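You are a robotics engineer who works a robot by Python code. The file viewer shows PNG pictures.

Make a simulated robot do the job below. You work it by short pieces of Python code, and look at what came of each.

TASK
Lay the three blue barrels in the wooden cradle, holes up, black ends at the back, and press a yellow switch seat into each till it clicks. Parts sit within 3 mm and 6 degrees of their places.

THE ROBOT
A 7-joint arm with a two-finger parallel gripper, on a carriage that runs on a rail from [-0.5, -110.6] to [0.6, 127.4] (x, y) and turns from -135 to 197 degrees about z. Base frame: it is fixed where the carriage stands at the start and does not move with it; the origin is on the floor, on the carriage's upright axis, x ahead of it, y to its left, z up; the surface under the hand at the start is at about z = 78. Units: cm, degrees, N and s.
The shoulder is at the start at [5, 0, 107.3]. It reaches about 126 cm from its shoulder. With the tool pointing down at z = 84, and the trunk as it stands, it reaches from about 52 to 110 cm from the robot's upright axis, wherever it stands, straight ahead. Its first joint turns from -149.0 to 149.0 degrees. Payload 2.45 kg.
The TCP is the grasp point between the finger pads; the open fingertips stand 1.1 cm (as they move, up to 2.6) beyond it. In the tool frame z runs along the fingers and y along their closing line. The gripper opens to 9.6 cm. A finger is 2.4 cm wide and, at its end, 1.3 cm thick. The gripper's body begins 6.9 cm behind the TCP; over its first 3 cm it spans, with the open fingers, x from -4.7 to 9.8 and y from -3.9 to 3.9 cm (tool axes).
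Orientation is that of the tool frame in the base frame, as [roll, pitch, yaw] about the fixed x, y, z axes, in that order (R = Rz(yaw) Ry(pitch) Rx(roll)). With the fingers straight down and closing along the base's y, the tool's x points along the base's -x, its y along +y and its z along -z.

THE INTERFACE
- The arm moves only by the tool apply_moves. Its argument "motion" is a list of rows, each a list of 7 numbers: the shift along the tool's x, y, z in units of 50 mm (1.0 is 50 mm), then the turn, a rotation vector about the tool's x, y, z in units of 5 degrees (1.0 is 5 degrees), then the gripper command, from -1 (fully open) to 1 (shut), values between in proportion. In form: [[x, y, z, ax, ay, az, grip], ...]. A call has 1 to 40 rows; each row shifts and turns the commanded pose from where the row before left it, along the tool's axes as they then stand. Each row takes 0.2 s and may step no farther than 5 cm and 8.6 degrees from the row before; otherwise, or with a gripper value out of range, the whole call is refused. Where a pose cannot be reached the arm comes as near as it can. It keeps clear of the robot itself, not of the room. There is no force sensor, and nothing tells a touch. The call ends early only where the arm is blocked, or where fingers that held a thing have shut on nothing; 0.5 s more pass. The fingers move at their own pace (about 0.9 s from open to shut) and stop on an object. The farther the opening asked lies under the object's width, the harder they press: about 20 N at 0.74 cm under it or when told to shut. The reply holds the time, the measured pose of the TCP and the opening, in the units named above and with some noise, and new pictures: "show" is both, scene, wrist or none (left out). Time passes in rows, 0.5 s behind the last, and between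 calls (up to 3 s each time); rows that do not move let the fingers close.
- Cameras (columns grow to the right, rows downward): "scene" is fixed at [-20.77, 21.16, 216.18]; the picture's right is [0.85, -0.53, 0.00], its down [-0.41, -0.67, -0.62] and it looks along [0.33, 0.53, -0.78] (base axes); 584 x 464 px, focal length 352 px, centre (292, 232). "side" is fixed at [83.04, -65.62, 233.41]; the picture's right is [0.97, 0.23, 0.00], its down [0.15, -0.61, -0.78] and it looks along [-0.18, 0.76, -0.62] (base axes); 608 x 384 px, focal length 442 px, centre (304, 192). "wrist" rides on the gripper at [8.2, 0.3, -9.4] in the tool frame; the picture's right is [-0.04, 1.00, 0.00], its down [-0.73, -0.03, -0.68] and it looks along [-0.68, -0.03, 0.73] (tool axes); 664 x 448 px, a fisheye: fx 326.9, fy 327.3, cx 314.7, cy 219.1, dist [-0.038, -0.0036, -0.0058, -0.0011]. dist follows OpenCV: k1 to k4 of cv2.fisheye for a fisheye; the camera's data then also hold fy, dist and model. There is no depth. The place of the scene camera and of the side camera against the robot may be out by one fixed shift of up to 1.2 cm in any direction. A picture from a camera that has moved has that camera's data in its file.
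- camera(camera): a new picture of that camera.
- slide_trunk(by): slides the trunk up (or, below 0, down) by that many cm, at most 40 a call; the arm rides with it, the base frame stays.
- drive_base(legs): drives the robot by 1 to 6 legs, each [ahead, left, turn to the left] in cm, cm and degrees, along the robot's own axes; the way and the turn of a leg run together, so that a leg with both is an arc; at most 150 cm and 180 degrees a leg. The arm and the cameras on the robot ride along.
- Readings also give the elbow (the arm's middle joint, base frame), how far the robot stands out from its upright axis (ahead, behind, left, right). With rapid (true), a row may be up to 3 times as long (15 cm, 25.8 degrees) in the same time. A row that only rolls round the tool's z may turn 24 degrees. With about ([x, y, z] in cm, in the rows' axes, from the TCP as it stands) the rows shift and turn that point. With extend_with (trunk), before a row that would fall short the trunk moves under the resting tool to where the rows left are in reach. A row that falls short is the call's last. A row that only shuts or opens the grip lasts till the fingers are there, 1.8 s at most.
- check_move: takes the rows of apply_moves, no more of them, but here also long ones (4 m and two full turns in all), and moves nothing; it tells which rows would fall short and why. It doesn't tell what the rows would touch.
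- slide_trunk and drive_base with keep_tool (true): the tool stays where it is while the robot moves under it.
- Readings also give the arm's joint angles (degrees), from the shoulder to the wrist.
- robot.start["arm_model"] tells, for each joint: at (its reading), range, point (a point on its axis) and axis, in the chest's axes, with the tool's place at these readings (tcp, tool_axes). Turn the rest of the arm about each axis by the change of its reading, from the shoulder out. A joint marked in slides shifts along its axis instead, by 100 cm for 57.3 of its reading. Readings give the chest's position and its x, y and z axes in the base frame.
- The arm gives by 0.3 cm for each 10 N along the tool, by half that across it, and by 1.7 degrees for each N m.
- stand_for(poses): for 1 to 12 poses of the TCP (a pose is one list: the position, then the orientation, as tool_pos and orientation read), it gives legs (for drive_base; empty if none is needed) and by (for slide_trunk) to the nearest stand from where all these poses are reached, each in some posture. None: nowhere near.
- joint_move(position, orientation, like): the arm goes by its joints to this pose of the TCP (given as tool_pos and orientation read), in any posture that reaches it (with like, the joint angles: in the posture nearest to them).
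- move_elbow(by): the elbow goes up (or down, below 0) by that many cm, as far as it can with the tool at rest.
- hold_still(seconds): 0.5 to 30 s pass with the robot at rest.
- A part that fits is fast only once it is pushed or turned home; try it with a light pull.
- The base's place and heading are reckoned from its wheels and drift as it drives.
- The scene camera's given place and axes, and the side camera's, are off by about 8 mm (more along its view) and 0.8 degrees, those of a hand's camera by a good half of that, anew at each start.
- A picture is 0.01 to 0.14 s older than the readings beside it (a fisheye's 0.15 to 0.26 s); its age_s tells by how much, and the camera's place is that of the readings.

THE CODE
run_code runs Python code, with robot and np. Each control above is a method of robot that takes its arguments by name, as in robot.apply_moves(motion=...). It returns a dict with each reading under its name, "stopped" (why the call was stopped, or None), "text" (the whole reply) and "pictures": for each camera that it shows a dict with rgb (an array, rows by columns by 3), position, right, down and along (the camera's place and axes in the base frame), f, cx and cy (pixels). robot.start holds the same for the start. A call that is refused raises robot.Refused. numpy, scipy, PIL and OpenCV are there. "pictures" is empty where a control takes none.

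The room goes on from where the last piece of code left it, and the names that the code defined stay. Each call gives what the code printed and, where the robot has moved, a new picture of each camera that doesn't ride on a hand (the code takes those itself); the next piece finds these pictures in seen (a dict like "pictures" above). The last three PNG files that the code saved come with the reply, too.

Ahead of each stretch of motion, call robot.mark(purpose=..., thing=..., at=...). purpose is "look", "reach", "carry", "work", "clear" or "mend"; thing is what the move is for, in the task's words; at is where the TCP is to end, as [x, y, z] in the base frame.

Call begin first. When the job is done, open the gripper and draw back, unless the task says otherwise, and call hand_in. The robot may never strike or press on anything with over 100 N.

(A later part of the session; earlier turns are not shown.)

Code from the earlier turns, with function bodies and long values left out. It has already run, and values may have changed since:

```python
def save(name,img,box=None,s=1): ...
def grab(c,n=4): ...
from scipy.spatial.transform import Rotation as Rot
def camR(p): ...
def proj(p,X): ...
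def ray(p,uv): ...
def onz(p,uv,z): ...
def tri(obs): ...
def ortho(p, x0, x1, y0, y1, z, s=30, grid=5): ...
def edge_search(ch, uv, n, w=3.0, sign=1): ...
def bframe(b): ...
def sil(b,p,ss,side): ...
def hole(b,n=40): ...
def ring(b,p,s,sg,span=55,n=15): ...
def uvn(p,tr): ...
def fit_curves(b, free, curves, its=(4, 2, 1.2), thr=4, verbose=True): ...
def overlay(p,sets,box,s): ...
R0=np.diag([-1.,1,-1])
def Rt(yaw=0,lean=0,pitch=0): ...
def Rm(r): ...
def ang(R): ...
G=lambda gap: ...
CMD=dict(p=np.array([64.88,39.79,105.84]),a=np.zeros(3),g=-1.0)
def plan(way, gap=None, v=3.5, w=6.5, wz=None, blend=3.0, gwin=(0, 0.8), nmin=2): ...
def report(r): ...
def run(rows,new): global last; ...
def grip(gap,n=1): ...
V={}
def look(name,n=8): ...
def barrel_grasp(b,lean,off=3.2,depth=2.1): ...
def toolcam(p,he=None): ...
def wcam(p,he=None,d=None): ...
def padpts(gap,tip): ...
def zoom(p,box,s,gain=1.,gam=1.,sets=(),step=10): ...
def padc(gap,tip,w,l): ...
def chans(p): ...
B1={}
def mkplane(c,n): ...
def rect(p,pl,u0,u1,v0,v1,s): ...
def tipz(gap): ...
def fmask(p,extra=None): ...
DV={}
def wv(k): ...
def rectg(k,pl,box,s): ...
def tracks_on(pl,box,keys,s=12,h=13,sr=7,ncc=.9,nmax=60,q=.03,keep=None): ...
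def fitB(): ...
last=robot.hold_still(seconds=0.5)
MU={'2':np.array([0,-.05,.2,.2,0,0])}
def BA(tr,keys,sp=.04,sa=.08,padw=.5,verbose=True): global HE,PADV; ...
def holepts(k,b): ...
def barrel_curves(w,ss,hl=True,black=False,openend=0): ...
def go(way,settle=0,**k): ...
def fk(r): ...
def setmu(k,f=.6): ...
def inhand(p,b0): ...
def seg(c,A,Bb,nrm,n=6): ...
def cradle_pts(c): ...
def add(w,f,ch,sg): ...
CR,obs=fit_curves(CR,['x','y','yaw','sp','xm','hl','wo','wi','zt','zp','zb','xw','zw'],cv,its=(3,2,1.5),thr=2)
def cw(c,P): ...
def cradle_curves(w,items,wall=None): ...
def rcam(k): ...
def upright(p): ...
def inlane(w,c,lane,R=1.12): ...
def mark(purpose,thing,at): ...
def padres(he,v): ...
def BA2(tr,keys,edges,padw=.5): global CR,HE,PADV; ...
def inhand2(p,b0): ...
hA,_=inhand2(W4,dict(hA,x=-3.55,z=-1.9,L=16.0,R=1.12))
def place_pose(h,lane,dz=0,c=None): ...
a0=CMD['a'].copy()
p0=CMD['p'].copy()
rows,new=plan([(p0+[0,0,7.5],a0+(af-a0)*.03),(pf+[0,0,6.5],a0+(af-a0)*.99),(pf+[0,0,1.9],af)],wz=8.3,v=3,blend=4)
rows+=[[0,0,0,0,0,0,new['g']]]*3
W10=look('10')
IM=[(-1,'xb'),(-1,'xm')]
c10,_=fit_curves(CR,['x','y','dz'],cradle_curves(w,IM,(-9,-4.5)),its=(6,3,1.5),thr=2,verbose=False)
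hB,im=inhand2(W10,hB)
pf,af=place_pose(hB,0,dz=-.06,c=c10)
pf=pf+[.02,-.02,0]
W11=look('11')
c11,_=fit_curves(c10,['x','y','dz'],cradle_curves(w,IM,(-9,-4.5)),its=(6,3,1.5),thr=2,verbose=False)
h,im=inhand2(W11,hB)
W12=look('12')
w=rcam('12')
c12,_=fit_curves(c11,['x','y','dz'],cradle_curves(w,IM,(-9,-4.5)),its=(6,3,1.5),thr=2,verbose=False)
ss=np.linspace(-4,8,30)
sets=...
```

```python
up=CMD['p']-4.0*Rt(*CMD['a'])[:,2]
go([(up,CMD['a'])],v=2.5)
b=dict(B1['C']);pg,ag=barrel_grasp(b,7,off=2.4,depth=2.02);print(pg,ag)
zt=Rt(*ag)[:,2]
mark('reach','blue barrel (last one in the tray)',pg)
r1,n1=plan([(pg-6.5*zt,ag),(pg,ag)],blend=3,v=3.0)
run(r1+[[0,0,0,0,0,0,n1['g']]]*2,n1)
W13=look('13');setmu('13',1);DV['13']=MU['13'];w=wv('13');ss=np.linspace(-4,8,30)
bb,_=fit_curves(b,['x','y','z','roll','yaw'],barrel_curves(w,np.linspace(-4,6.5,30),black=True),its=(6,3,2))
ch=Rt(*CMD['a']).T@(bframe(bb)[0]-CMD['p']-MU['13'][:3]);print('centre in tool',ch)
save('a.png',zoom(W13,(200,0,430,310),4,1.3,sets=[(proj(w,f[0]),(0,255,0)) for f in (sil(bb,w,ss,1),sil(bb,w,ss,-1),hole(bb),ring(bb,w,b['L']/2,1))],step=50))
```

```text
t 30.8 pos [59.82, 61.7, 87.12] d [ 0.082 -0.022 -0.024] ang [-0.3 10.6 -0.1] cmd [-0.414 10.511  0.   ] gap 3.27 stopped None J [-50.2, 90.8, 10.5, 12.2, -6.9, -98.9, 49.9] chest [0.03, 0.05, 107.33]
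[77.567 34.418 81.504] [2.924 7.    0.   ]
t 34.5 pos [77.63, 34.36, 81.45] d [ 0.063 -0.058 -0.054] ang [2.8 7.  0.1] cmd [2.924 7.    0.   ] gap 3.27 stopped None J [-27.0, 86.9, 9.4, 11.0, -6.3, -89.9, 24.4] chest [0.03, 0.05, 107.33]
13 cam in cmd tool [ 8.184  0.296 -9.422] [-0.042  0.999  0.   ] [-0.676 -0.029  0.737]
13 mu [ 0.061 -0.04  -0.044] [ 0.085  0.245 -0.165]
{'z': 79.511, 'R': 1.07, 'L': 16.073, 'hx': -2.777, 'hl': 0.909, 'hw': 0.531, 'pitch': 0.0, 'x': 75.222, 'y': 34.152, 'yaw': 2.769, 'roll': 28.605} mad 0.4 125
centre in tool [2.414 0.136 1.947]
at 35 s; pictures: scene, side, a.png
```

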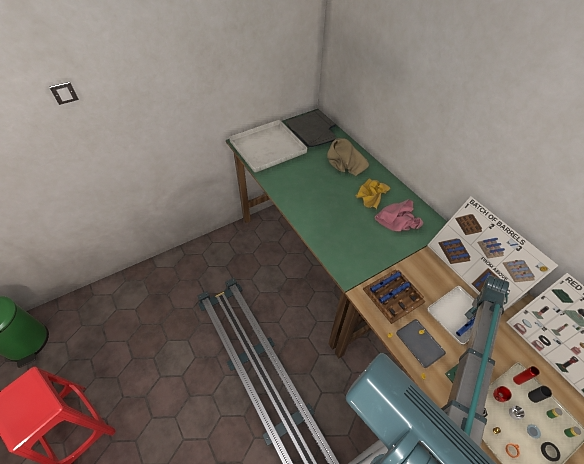

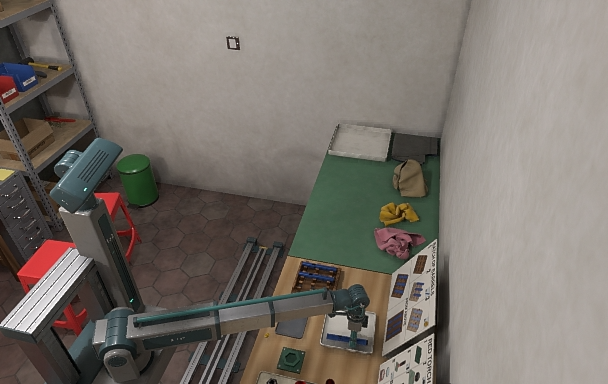

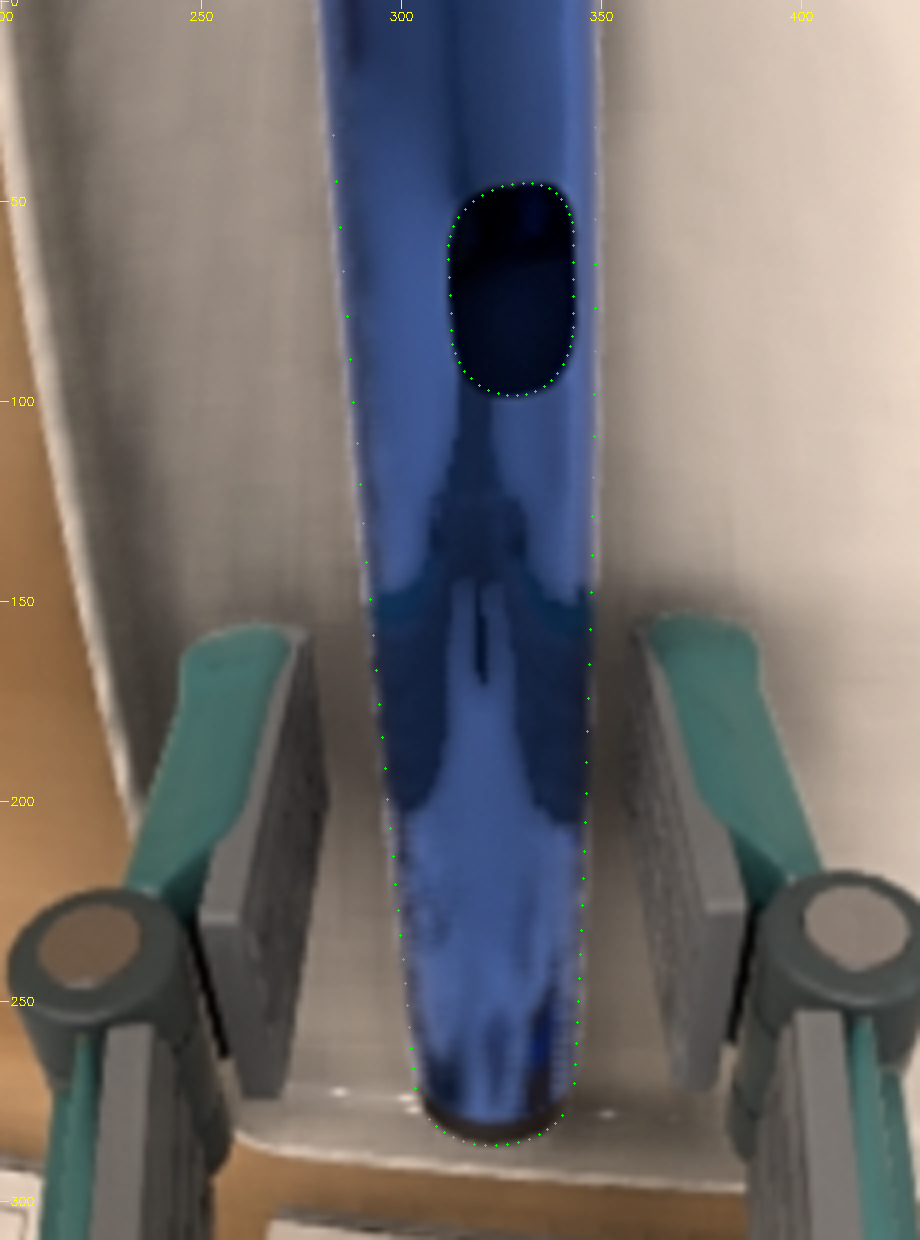

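```python
run([[0,0,0,0,0,0,1.0]],dict(g=1.0))
W14=look('14')
hC,im=inhand2(W14,dict(hB,x=-2.4,z=-1.98,roll=18))
assert 2.0<last['finger_gap']<2.4
pf,af=place_pose(hC,-1);print(pf,af)
a0=CMD['a'].copy();p0=CMD['p'].copy()
mark('carry','blue barrel to the right lane of the wooden cradle',pf)
go([(p0+[0,0,7.5],a0),(pf+[0,0,6.0],af),(pf+[0,0,1.9],af)],v=3,blend=4,settle=3)
W15=look('15');W15['held']=W10['held'];w=rcam('15')
hC,im=inhand2(W15,hC);save('b.png',im)
save('a.png',zoom(W15,(90,0,540,330),3,1.6,sets=[(proj(w,cradle_pts(CR)),(0,255,0))],step=50))
save('c.png',W15['rgb'],None,2)
```

```text
t 35.3 pos [77.63, 34.36, 81.45] d [ 0.063 -0.058 -0.054] ang [2.8 7.  0.1] cmd [2.924 7.    0.   ] gap 2.25 stopped None J [-27.0, 86.9, 9.4, 11.0, -6.3, -89.9, 24.4] chest [0.03, 0.05, 107.33]
14 cam in cmd tool [ 8.184  0.296 -9.422] [-0.042  0.999  0.   ] [-0.676 -0.029  0.736]
{'z': -2.013, 'R': 1.12, 'L': 16.0, 'hx': -2.8, 'hl': 0.931, 'hw': 0.544, 'pitch': 0.0, 'x': -2.385, 'y': 0.0, 'yaw': 0.0, 'roll': 21.013} mad 0.29 65
[59.65  53.85  83.115] [ -0.414 -21.013   0.   ]
t 38.8 pos [59.6, 53.85, 84.99] d [-0.05   0.    -0.025] ang [ -0.2 -20.8   0.2] cmd [ -0.414 -21.013   0.   ] gap 2.25 stopped None J [-40.1, 88.3, 6.5, 8.0, 16.4, -75.0, 38.0] chest [0.03, 0.05, 107.33]
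15 cam in cmd tool [ 8.306  0.091 -9.44 ] [-0.038  0.999  0.002] [-0.677 -0.027  0.735]
15 mu [-0.099 -0.131 -0.043] [-0.004  0.106  0.154]
{'z': -2.017, 'R': 1.12, 'L': 16.0, 'hx': -2.8, 'hl': 0.934, 'hw': 0.546, 'pitch': 0.0, 'x': -2.38, 'y': 0.0, 'yaw': 0.0, 'roll': 20.521} mad 0.3 65
at 39 s; pictures: scene, side, b.png, a.png, c.png
```

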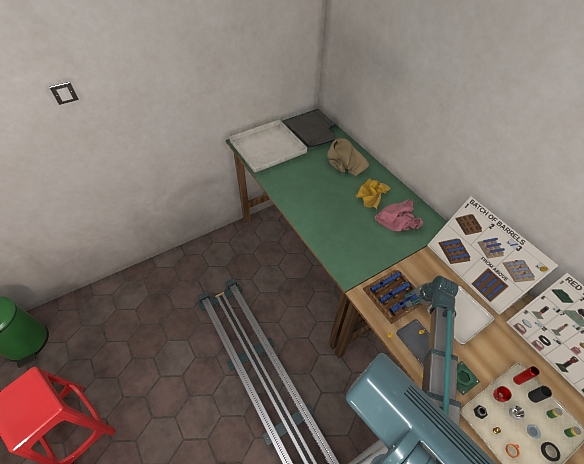

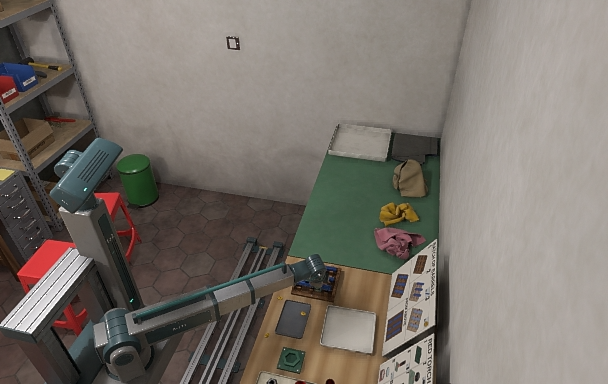

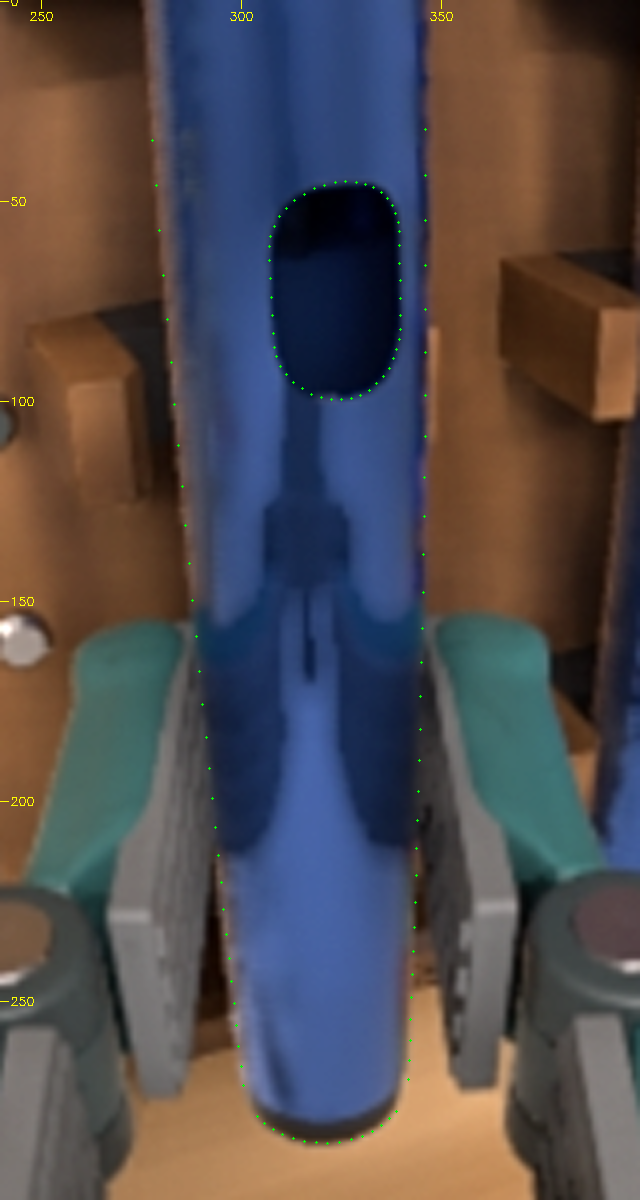

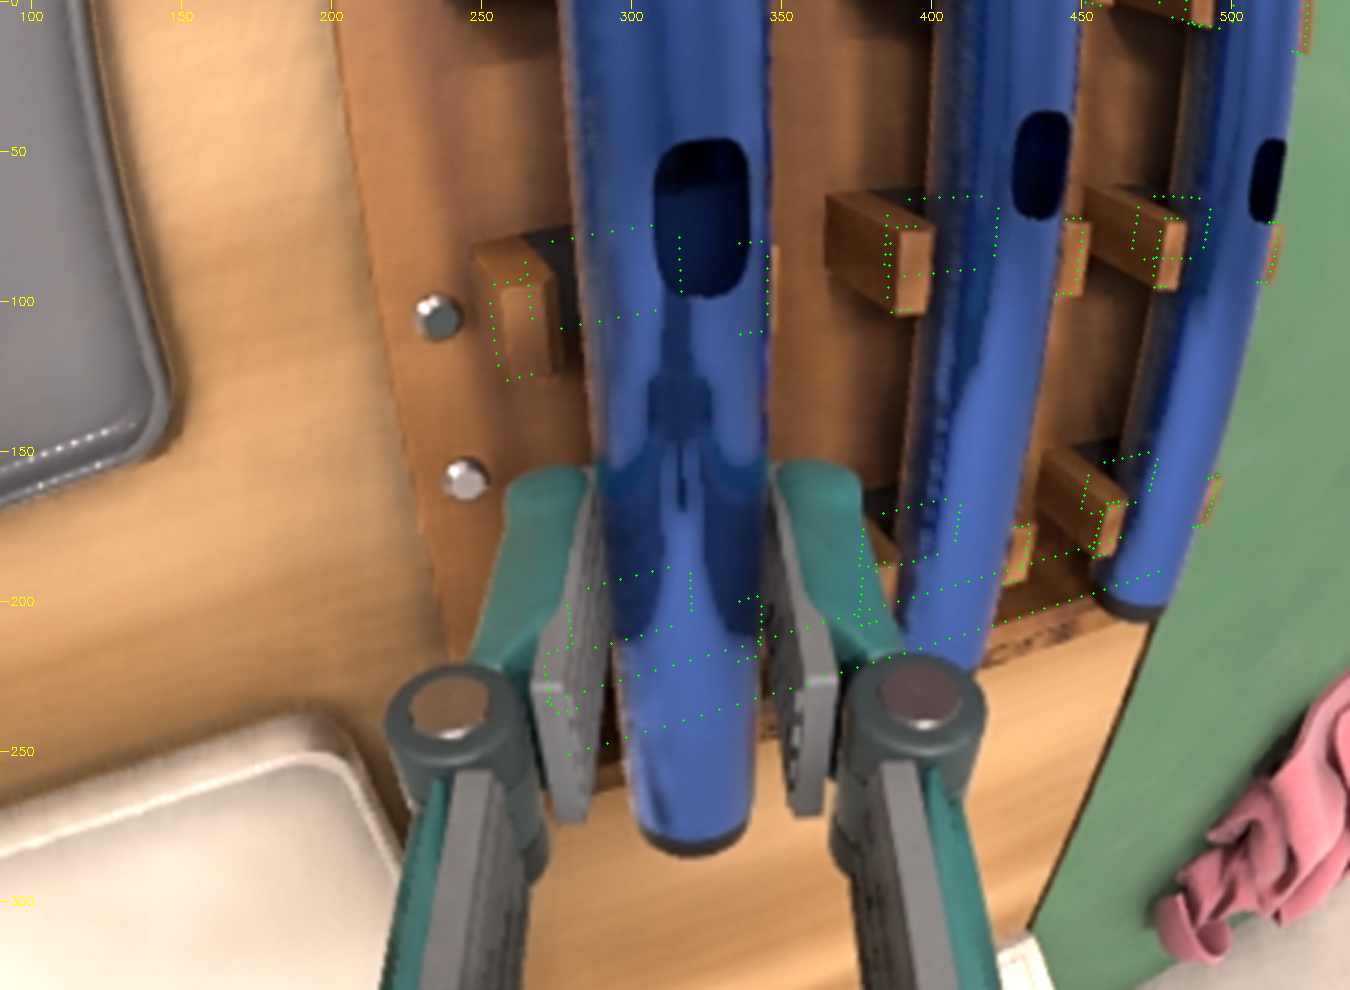

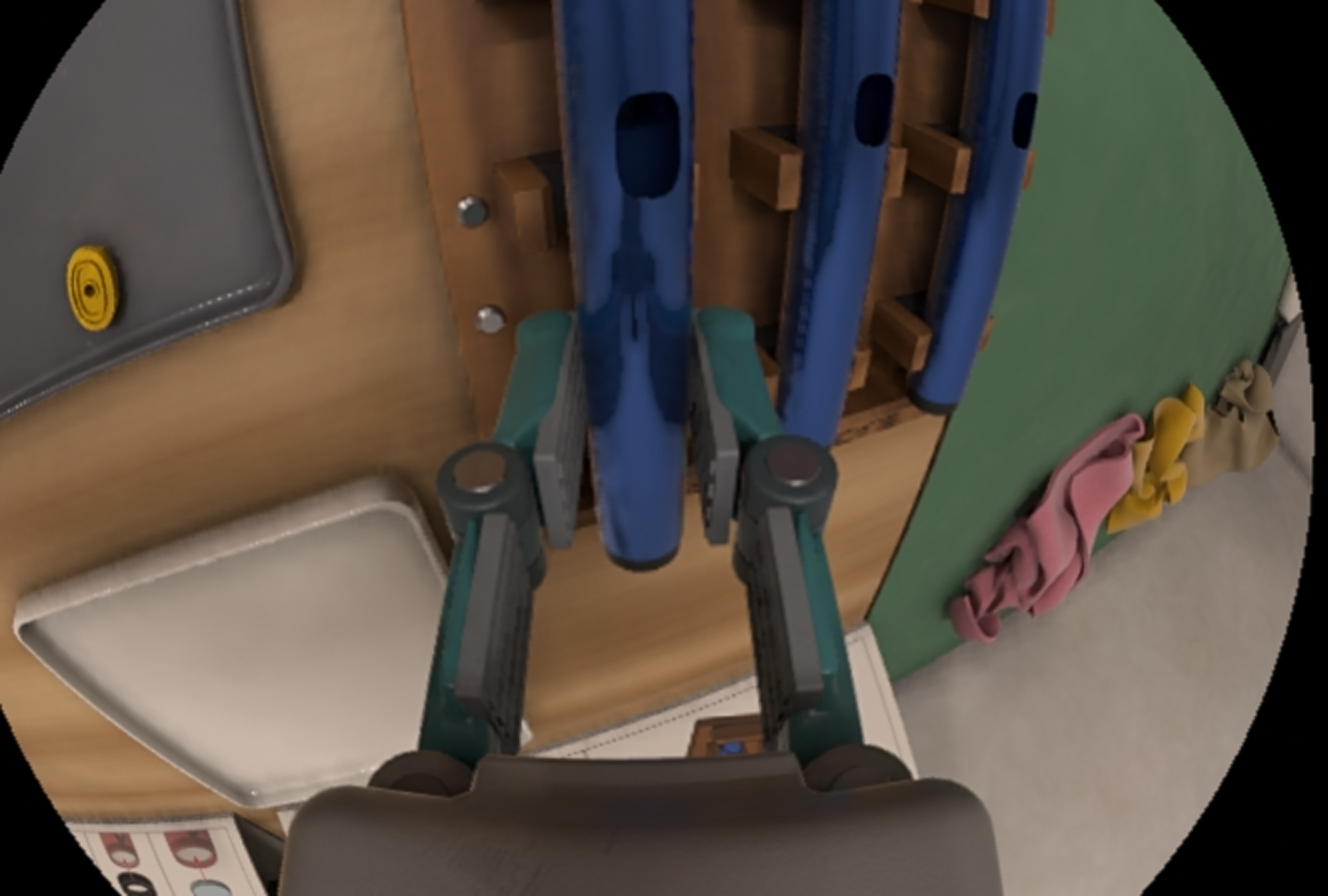

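```python
def visible(w,X,lanes,c=None):
    c=c or CR;m=fmask(w);uv=proj(w,X);H,Wd=m.shape
    ok=(uv[:,0]>4)&(uv[:,1]>4)&(uv[:,0]<Wd-4)&(uv[:,1]<H-4)
    ok[ok]&=m[uv[ok,1].astype(int),uv[ok,0].astype(int)]>0
    o=np.array(w['position'])
    for l in lanes:
        cc=cw(c,[0,l*c['sp'],c['zp']+1.1])[1:];d=(X-o)[:,1:];t=np.clip(((cc-o[1:])@d.T)/(d*d).sum(1),0,1)
        ok&=np.linalg.norm(o[1:]+t[:,None]*d-cc,axis=1)>1.22
    return ok
def post_curves(w,lanes):
    cv=[]
    for l in(-1,0,1):
        for xs in('xb','xm','xf'):
            for s in(-1,1):
                fs=[lambda c,l=l,xs=xs,s=s:seg(c,[c[xs]-c['hl'],l*c['sp']+s*c['wo'],c['zt']],[c[xs]+c['hl'],l*c['sp']+s*c['wo'],c['zt']],[0,s,0])]
                fs+=[lambda c,l=l,xs=xs,s=s,s2=s2:seg(c,[c[xs]+s2*c['hl'],l*c['sp']+s*c['wo'],c['zt']],[c[xs]+s2*c['hl'],l*c['sp']+s*c['wt'],c['zt']],[s2,0,0],3) for s2 in(-1,1)]
                cv+=[(w,f,'r',-1) for f in fs if visible(w,f(CR)[0],lanes).all()]
    return cv
CR['xf']=-6.25
def locate(k,lanes,free=('x','y','dz')):
    w=rcam(k);d=MU[k][:3]/.6
    c,obs=fit_curves(dict(CR,x=CR['x']-d[0],y=CR['y']-d[1],dz=-d[2]),list(free),post_curves(w,lanes),its=(3,2,1.5),thr=3,verbose=False)
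    print(k,'cradle offset',np.array([c[j]-CR[j] for j in free]),'n',sum(o[4].sum() for o in obs));return w,c
w,c15=locate('15',(0,1),('x','y','dz','yaw'))
save('a.png',zoom(W15,(200,0,550,250),4,1.6,sets=[(proj(w,cradle_pts(c15)),(0,255,0))],step=50))
save('b.png',zoom(W15,(20,112,76,178),16,1.3))
```

```text
15 mu [-0.099 -0.131 -0.043] [-0.004  0.106  0.154]
15 cradle offset [0.07  0.147 0.018 0.014] n 85
at 39 s; pictures: a.png, b.png
```

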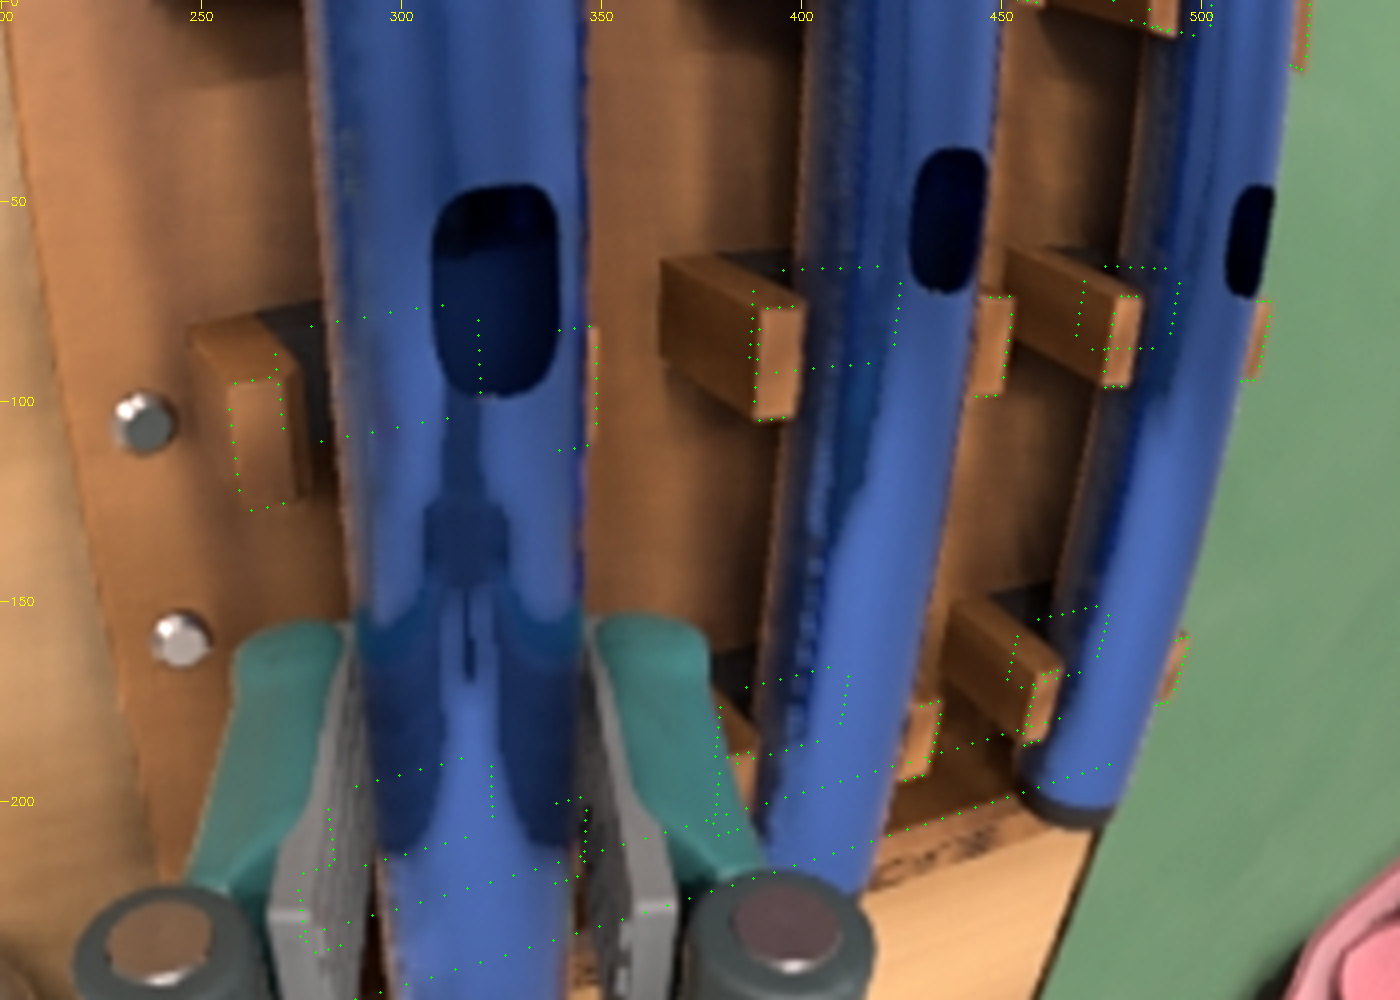

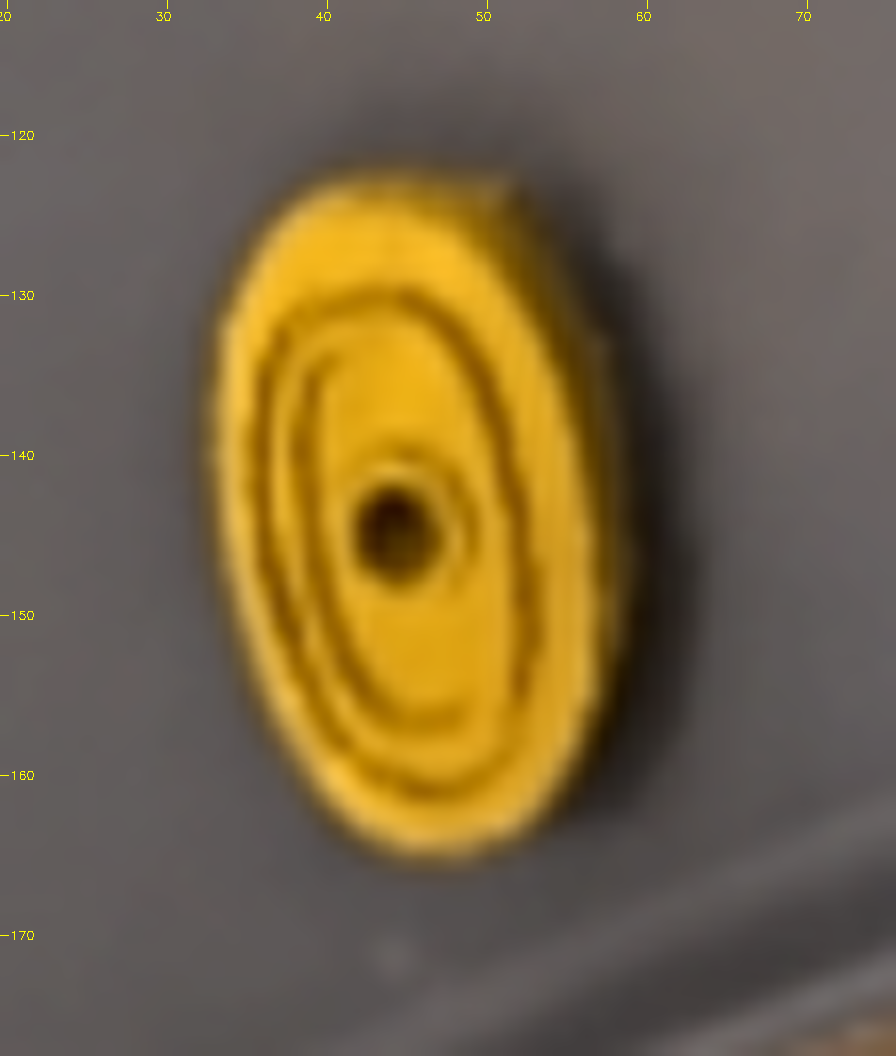

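```python
hC['roll']=20.7
pf,af=place_pose(hC,-1,dz=-.02);pf=pf+[.07,.08,0];print(pf,af)
go([(pf,af)],v=.8,settle=3)
W16=look('16');W16['held']=W10['held']
w,c16=locate('16',(-1,0,1))
h,im=inhand2(W16,hC)
```

```text
[59.715 53.939 83.102] [ -0.414 -20.7     0.   ]
t 40.5 pos [59.68, 53.91, 83.06] d [-0.035 -0.029 -0.042] ang [ -0.2 -20.8   0.2] cmd [ -0.414 -20.7     0.   ] gap 2.25 stopped None J [-40.2, 86.8, 6.6, 8.1, 16.5, -73.6, 37.6] chest [0.03, 0.05, 107.33]
16 cam in cmd tool [ 8.052  0.268 -9.528] [-0.039  0.999 -0.003] [-0.677 -0.024  0.736]
16 mu [ 0.004 -0.025  0.013] [0.266 0.145 0.11 ]
16 cradle offset [ 0.031  0.057 -0.022] n 96
{'z': -2.018, 'R': 1.12, 'L': 16.0, 'hx': -2.8, 'hl': 0.934, 'hw': 0.545, 'pitch': 0.0, 'x': -2.379, 'y': 0.0, 'yaw': 0.0, 'roll': 20.473} mad 0.4 64
at 41 s; pictures: scene, side
```

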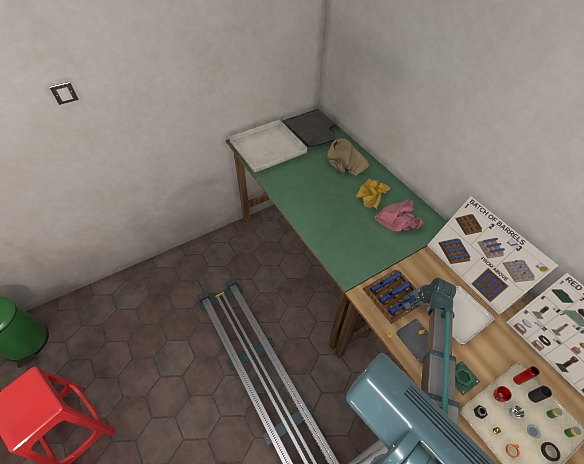

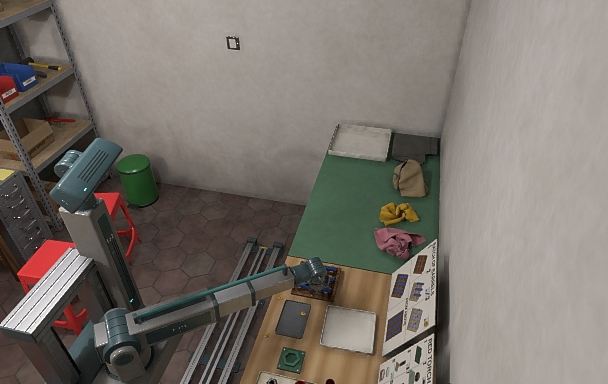

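```python
mark('clear','blue barrel in the right lane of the cradle',CMD['p']-4.0*Rt(*CMD['a'])[:,2])
grip(3.1)
W17=look('17');w,c17=locate('17',(-1,0,1))
sets=[];ss=np.linspace(-4,8,30)
for l in(-1,0):
    b0=inlane(w,c17,l,1.1);b,_=fit_curves(b0,['x','roll','hl','hw'],[(w,hole,'b',1)],its=(6,3,2));print(b['x']-b0['x'])
    sets+=[(proj(w,f[0]),(0,255,0)) for f in (sil(b,w,ss,1),sil(b,w,ss,-1),hole(b),ring(b,w,b['L']/2,1))]
save('a.png',zoom(W17,(230,0,550,310),4,1.6,sets=sets,step=50))
def setdv(k,c):
    DV[k]=np.r_[CR['x']-c['x'],CR['y']-c['y'],-c['dz'],MU[k][3:]]
setdv('15',c15);setdv('16',c16);setdv('17',c17);setmu('9',.8);DV['9']=MU['9']
Xs,e=tri([(wv('8'),np.array([284.7,308.0])),(wv('15'),np.array([44.3,145.0]))]);print(Xs,e)
ims=[]
for k in('8','9','15','17'):
    u=proj(wv(k),Xs).astype(int);u[0]=max(u[0],26);ims.append(zoom(V[k],(u[0]-26,u[1]-26,u[0]+26,u[1]+26),12,1.4,.8))
save('b.png',np.vstack([np.hstack(ims[:2]),np.hstack(ims[2:])]))
```

```text
t 41.3 pos [59.68, 53.91, 83.06] d [-0.035 -0.029 -0.042] ang [ -0.2 -20.8   0.2] cmd [ -0.414 -20.7     0.   ] gap 3.1 stopped None J [-40.2, 86.8, 6.6, 8.1, 16.5, -73.6, 37.6] chest [0.03, 0.05, 107.33]
17 cam in cmd tool [ 8.052  0.265 -9.518] [-0.039  0.999 -0.003] [-0.677 -0.024  0.736]
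17 mu [ 0.004 -0.025  0.01 ] [0.269 0.142 0.112]
17 cradle offset [ 0.034  0.061 -0.02 ] n 99
{'z': 81.255, 'R': 1.1, 'L': 16.0, 'hx': -2.8, 'hl': 0.933, 'hw': 0.567, 'pitch': 0.0, 'x': 57.342, 'y': 54.65, 'yaw': -0.414, 'roll': 4.63} mad 0.29 50
0.03829005714476352
{'z': 81.255, 'R': 1.1, 'L': 16.0, 'hx': -2.8, 'hl': 0.92, 'hw': 0.561, 'pitch': 0.0, 'x': 57.383, 'y': 60.648, 'yaw': -0.414, 'roll': 4.204} mad 0.29 50
0.035483804280751485
9 mu [ 0.029 -0.099  0.044] [-0.248 -0.181 -0.205]
[55.634 42.087 79.032] [array([0.29, 0.15]), array([ 0.49, -0.14])]
at 41 s; pictures: scene, side, a.png, b.png
```

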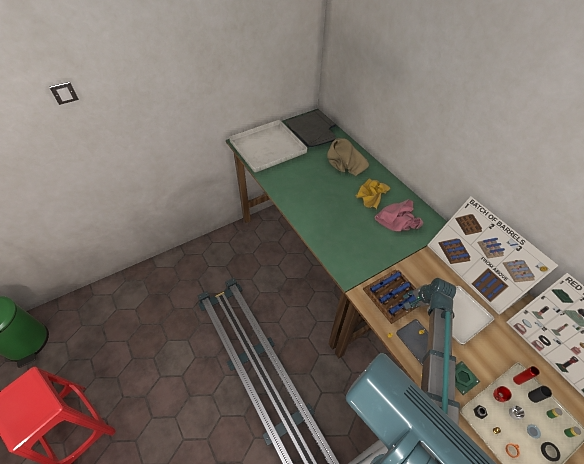

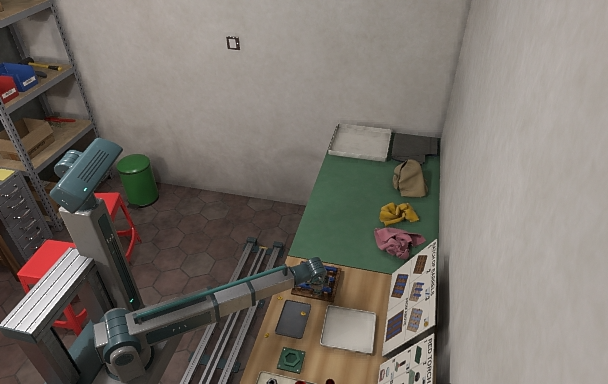

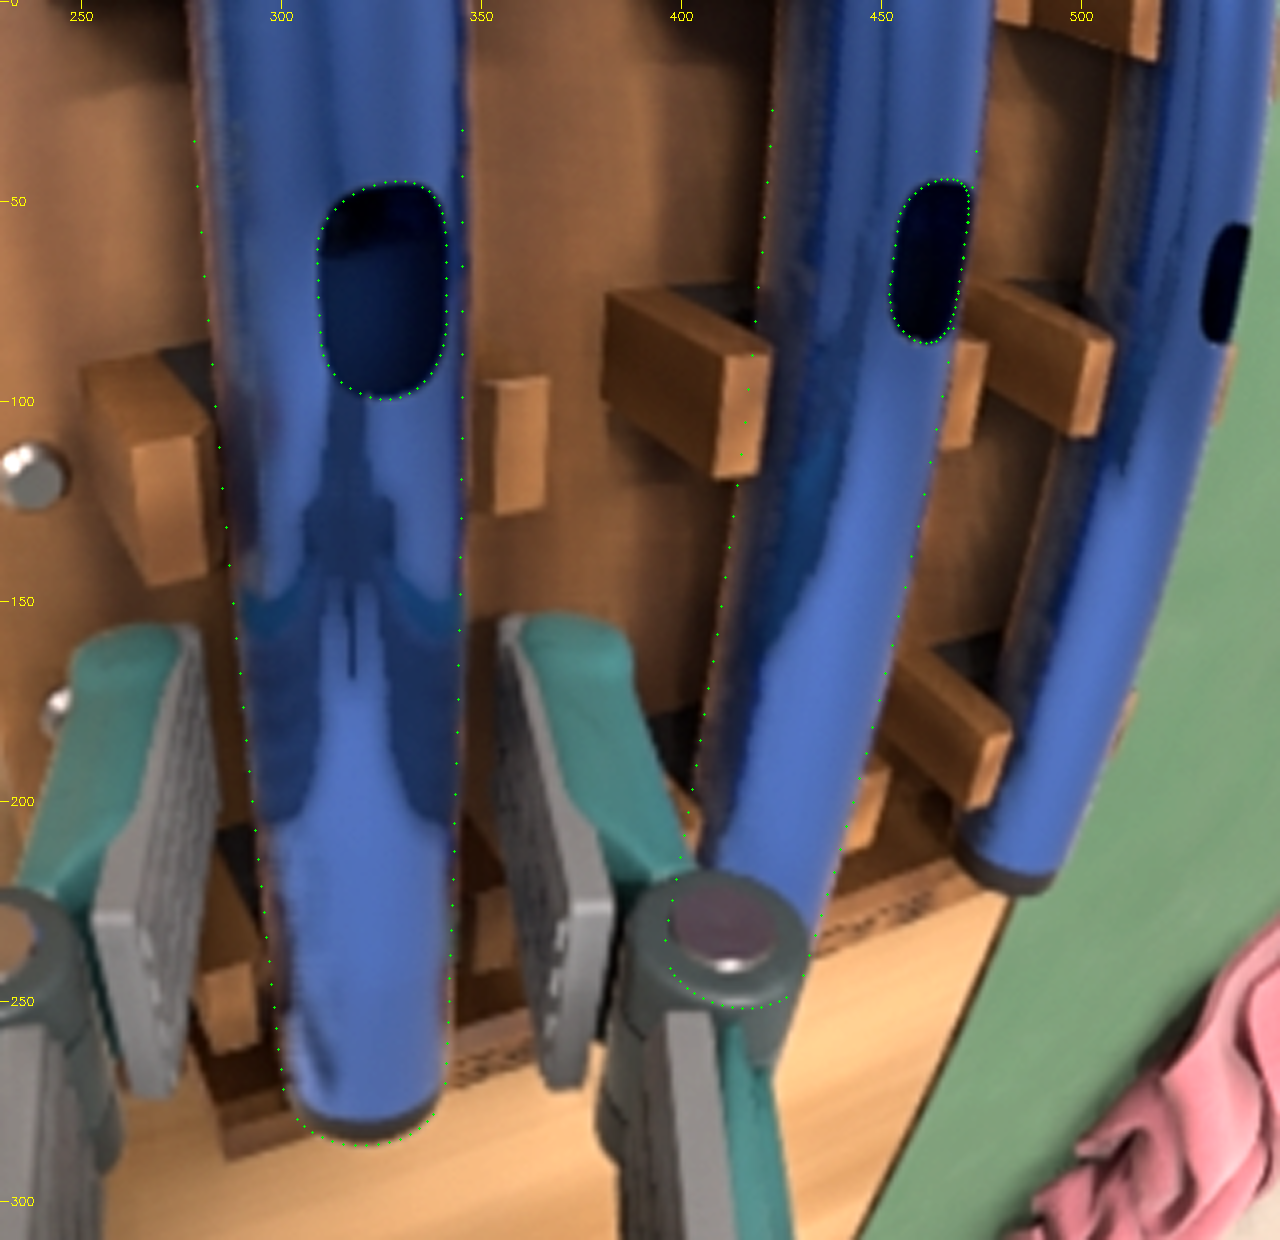

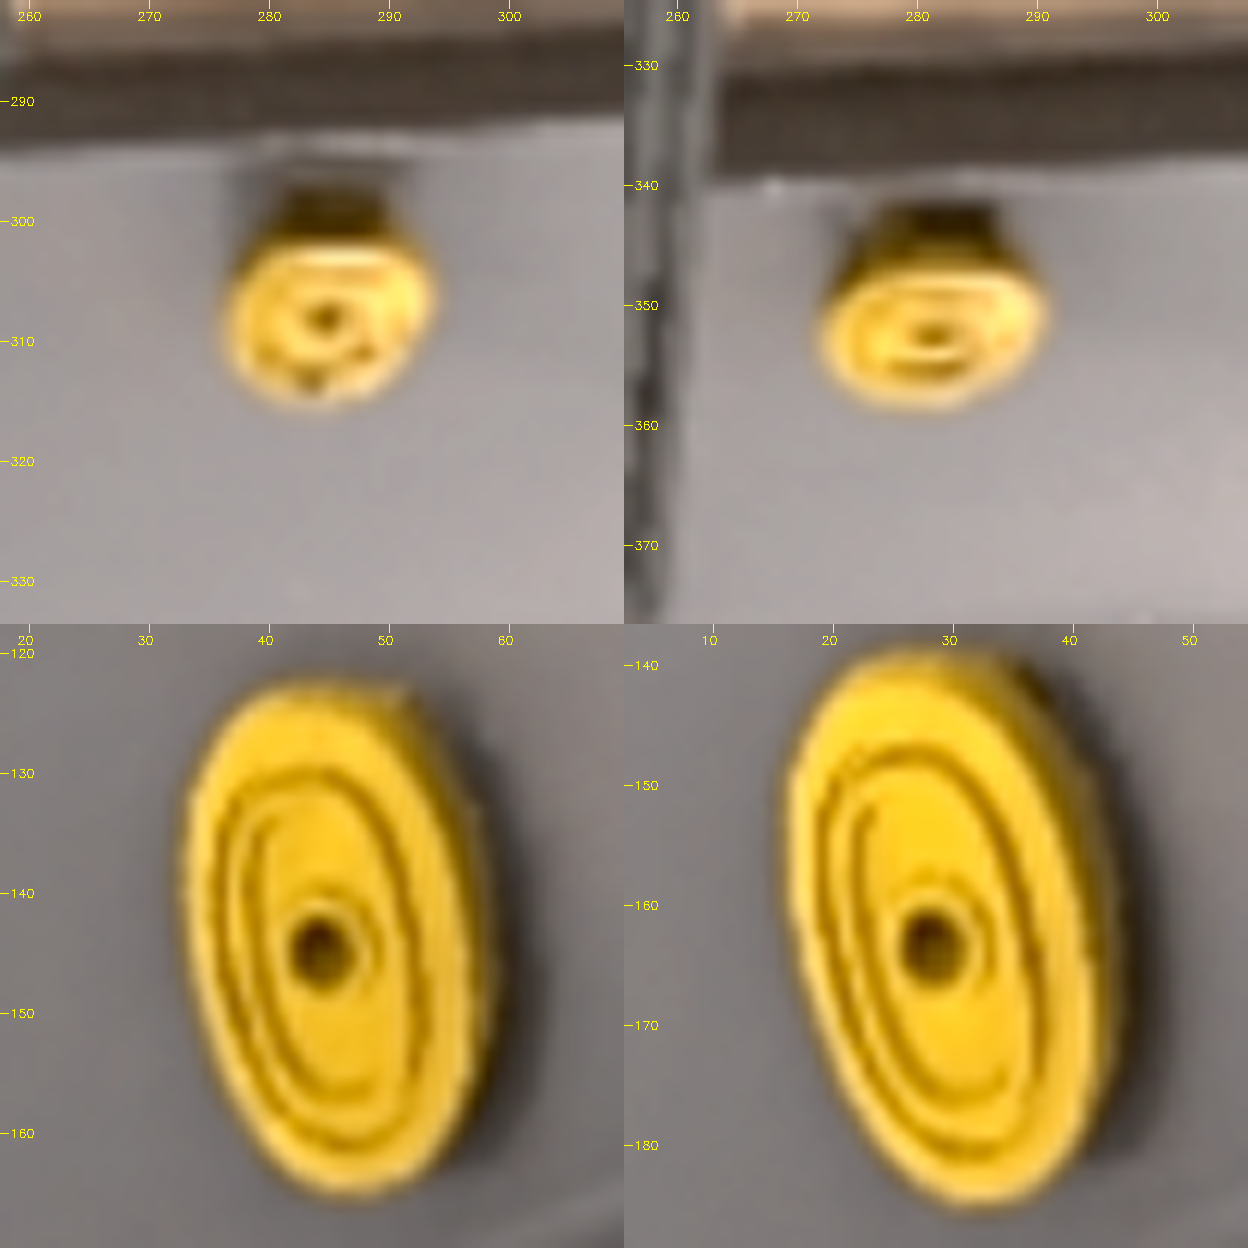

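```python
V['12']['held']=None;V['7']['held']=None
for k,l in(('7',(1,)),('10',(1,)),('12',(0,1))):
    w,c=locate(k,l);setdv(k,c)
BL={}
for l,kk in((1,('7','10','12')),(0,('12','15','17')),(-1,('17',))):
    b0=inlane(None,CR,l,1.12)
    BL[l],_=fit_curves(b0,['x','roll','hl','hw']+(['z'] if len(kk)>1 else []),[(wv(k),hole,'b',1) for k in kk],its=(4,3,2));print(BL[l]['x']-b0['x'],BL[l]['z']-b0['z'])
def sframe(s): return np.array([s['x'],s['y'],s['z']]),Rot.from_euler('ZYX',[s['yaw'],s.get('pitch',0),-s.get('roll',0)],degrees=True).as_matrix()
def oval(s,t,a='a',b='b',dz=0,e=None):
    c,R=sframe(s);a=s[a] if isinstance(a,str) else a;b=s[b] if isinstance(b,str) else b;dz=s[dz] if isinstance(dz,str) else dz;e=2/(e or s.get('e',2))
    t=np.radians(t);f=lambda t,k=1:c+np.stack([k*a*np.sign(np.cos(t))*np.abs(np.cos(t))**e,k*b*np.sign(np.sin(t))*np.abs(np.sin(t))**e,0*t+dz],-1)@R.T
    return f(t),f(t,1.03),f(t+.02)
ims=[ortho(wv(k),53.1,58.1,39.6,44.6,78.95,110,grid=1) for k in('8','9','15','17')]
ims=[i[:550,:550] for i in ims]
save('b.png',np.vstack([np.hstack(ims[:2]),np.hstack(ims[2:])]))
S1=grab('scene',16);D1=grab('side',16)
ims=[]
for p,off in((S1,(-1,0.3)),(D1,(1,1.7))):
    ims.append(np.hstack([ortho(p,x+off[0]-3,x+off[0]+3,y+off[1]-3,y+off[1]+3,78,70,grid=1)[:420,:420] for x,y in((55.6,42.1),(43.6,47.8),(43.6,28.9))]))
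save('a.png',np.vstack(ims))
```

```text
7 mu [ 0.046 -0.078  0.105] [0.119 0.051 0.182]
7 cradle offset [-0.024 -0.02  -0.023] n 92
10 mu [-0.071 -0.059  0.026] [0.307 0.246 0.038]
10 cradle offset [ 0.043  0.076 -0.02 ] n 68
12 mu [-0.003  0.031 -0.105] [ 0.038 -0.028  0.027]
12 cradle offset [0.029 0.013 0.117] n 86
{'z': 81.205, 'R': 1.12, 'L': 16.0, 'hx': -2.8, 'hl': 0.941, 'hw': 0.546, 'pitch': 0.0, 'x': 57.451, 'y': 66.585, 'yaw': -0.414, 'roll': 0.021} mad 0.3 150
0.09388717809044778 -0.09049284981263384
{'z': 81.308, 'R': 1.12, 'L': 16.0, 'hx': -2.8, 'hl': 0.915, 'hw': 0.537, 'pitch': 0.0, 'x': 57.331, 'y': 60.587, 'yaw': -0.414, 'roll': 0.565} mad 0.3 150
0.01713558934366688 0.012593147056179532
{'z': 81.296, 'R': 1.12, 'L': 16.0, 'hx': -2.8, 'hl': 0.929, 'hw': 0.557, 'pitch': 0.0, 'x': 57.294, 'y': 54.589, 'yaw': -0.414, 'roll': 3.293} mad 0.3 50
0.02362709595509216 0.0
at 41 s; pictures: b.png, a.png
```

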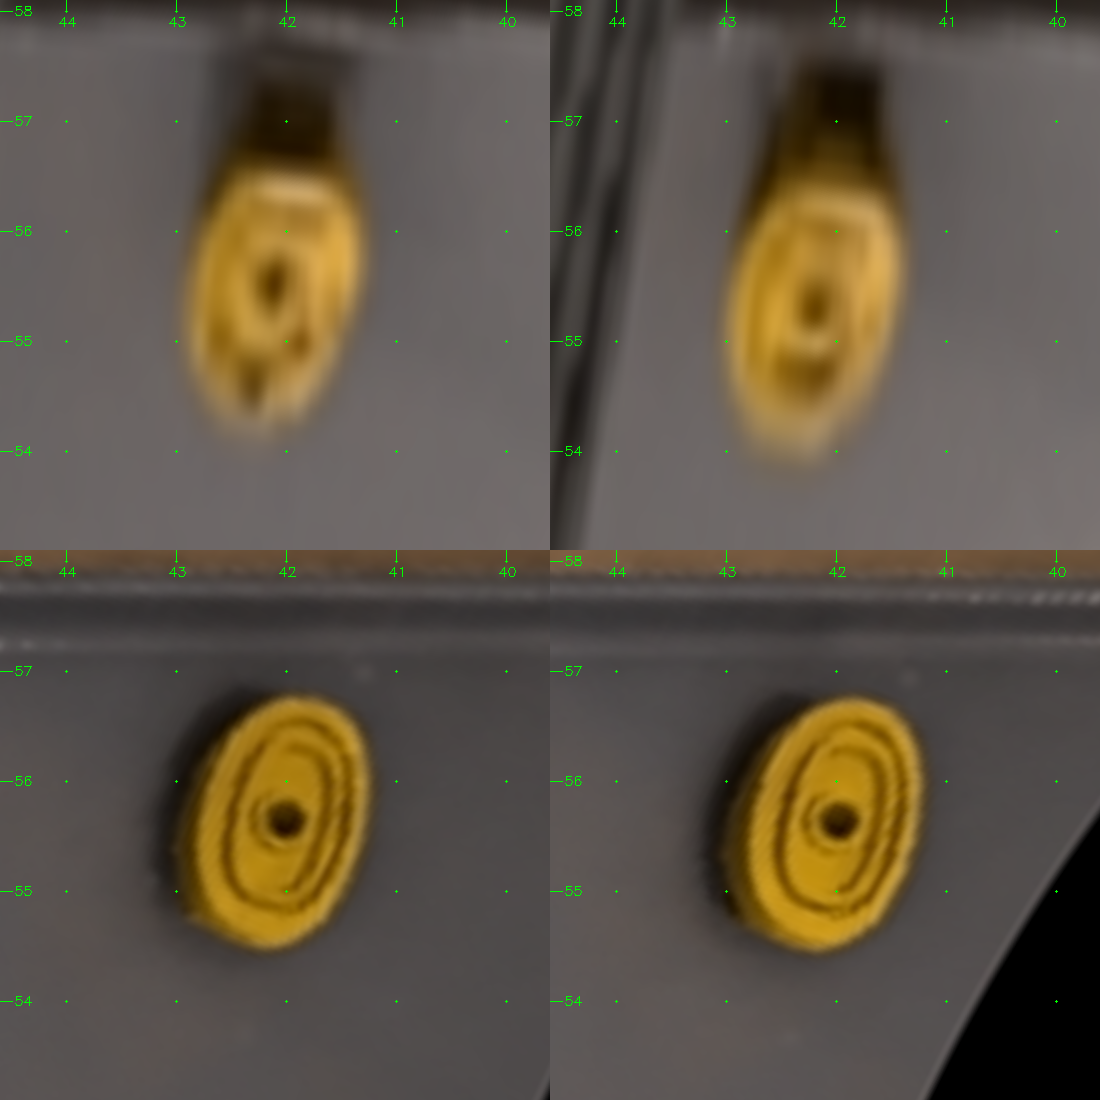

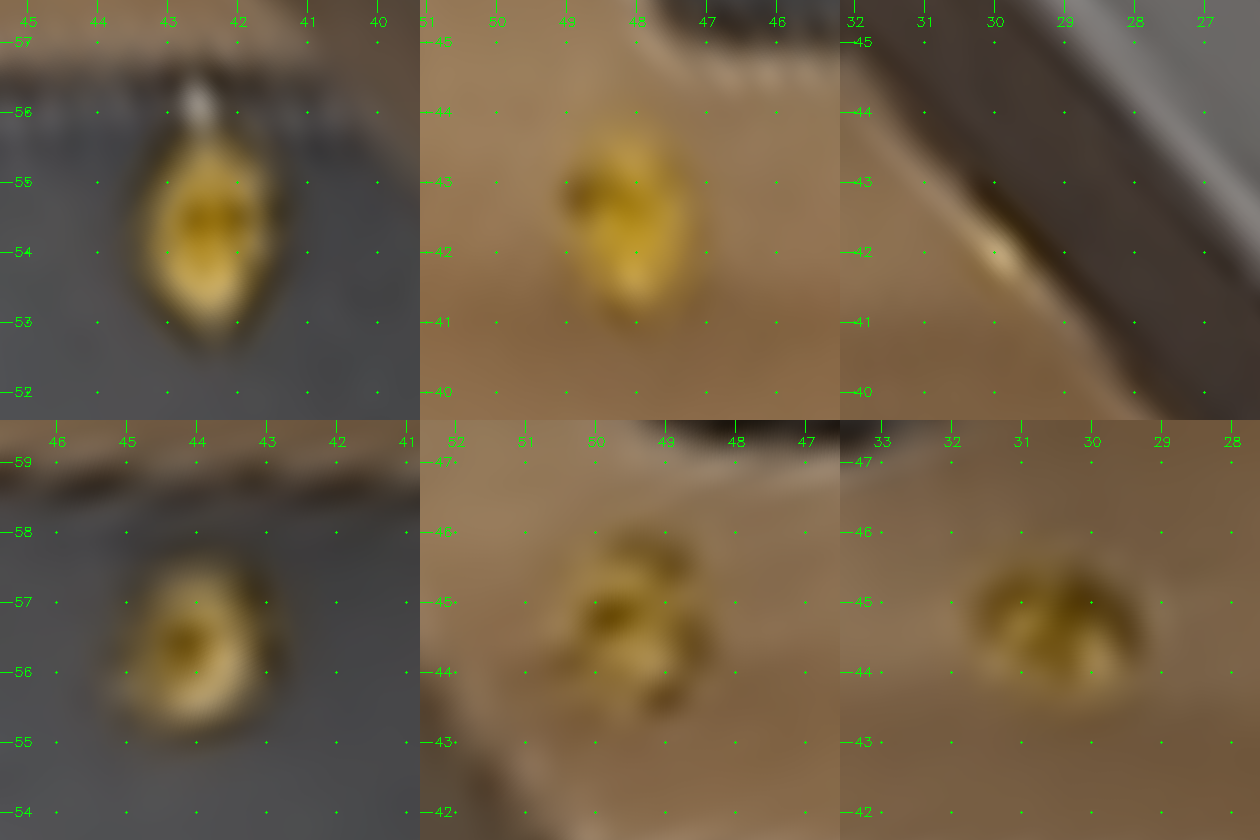

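```python
up=CMD['p']-4.0*Rt(*CMD['a'])[:,2]
go([(up,CMD['a'])],v=2.5)
SE=dict(x=55.62,y=42.08,z=79.05,yaw=-13,a=1.15,b=.75,e=2.0,th=-.3)
ag=np.array([-13.,0,0]);pg=np.array([55.62,42.08,79.05-.35+2.6])
mark('reach','yellow switch seat (in the grey tray)',pg)
go([(pg+[0,0,5.0],ag),(pg+[0,0,1.6],ag)],gap=2.7,blend=3,v=3,settle=3)
W18=look('18');setmu('18',.9);DV['18']=MU['18'];w=wv('18')
save('a.png',W18['rgb'],None,2)
T=np.arange(5,360,10.)
save('b.png',zoom(W18,(270,110,370,210),11,1.4,.8,sets=[(proj(w,oval(SE,T)[0]),(0,255,0))]))
```

```text
t 42.7 pos [59.47, 52.53, 86.81] d [-0.235  0.005 -0.034] ang [ -0.1 -21.    0. ] cmd [ -0.414 -20.7     0.   ] gap 3.1 stopped None J [-39.4, 89.8, 6.3, 7.8, 16.5, -76.6, 37.6] chest [0.03, 0.05, 107.33]
t 44.9 pos [55.59, 42.13, 82.77] d [-0.03  0.05 -0.13] ang [-13.1   0.1   0. ] cmd [-13.   0.   0.] gap 2.75 stopped None J [-39.8, 87.5, 5.0, 6.4, -0.1, -87.5, 52.9] chest [0.03, 0.05, 107.33]
18 cam in cmd tool [ 8.297  0.199 -9.39 ] [-0.041  0.999 -0.   ] [-0.68  -0.028  0.733]
18 mu [-0.055 -0.004 -0.081] [ 0.094 -0.1   -0.089]
at 45 s; pictures: scene, side, a.png, b.png
```

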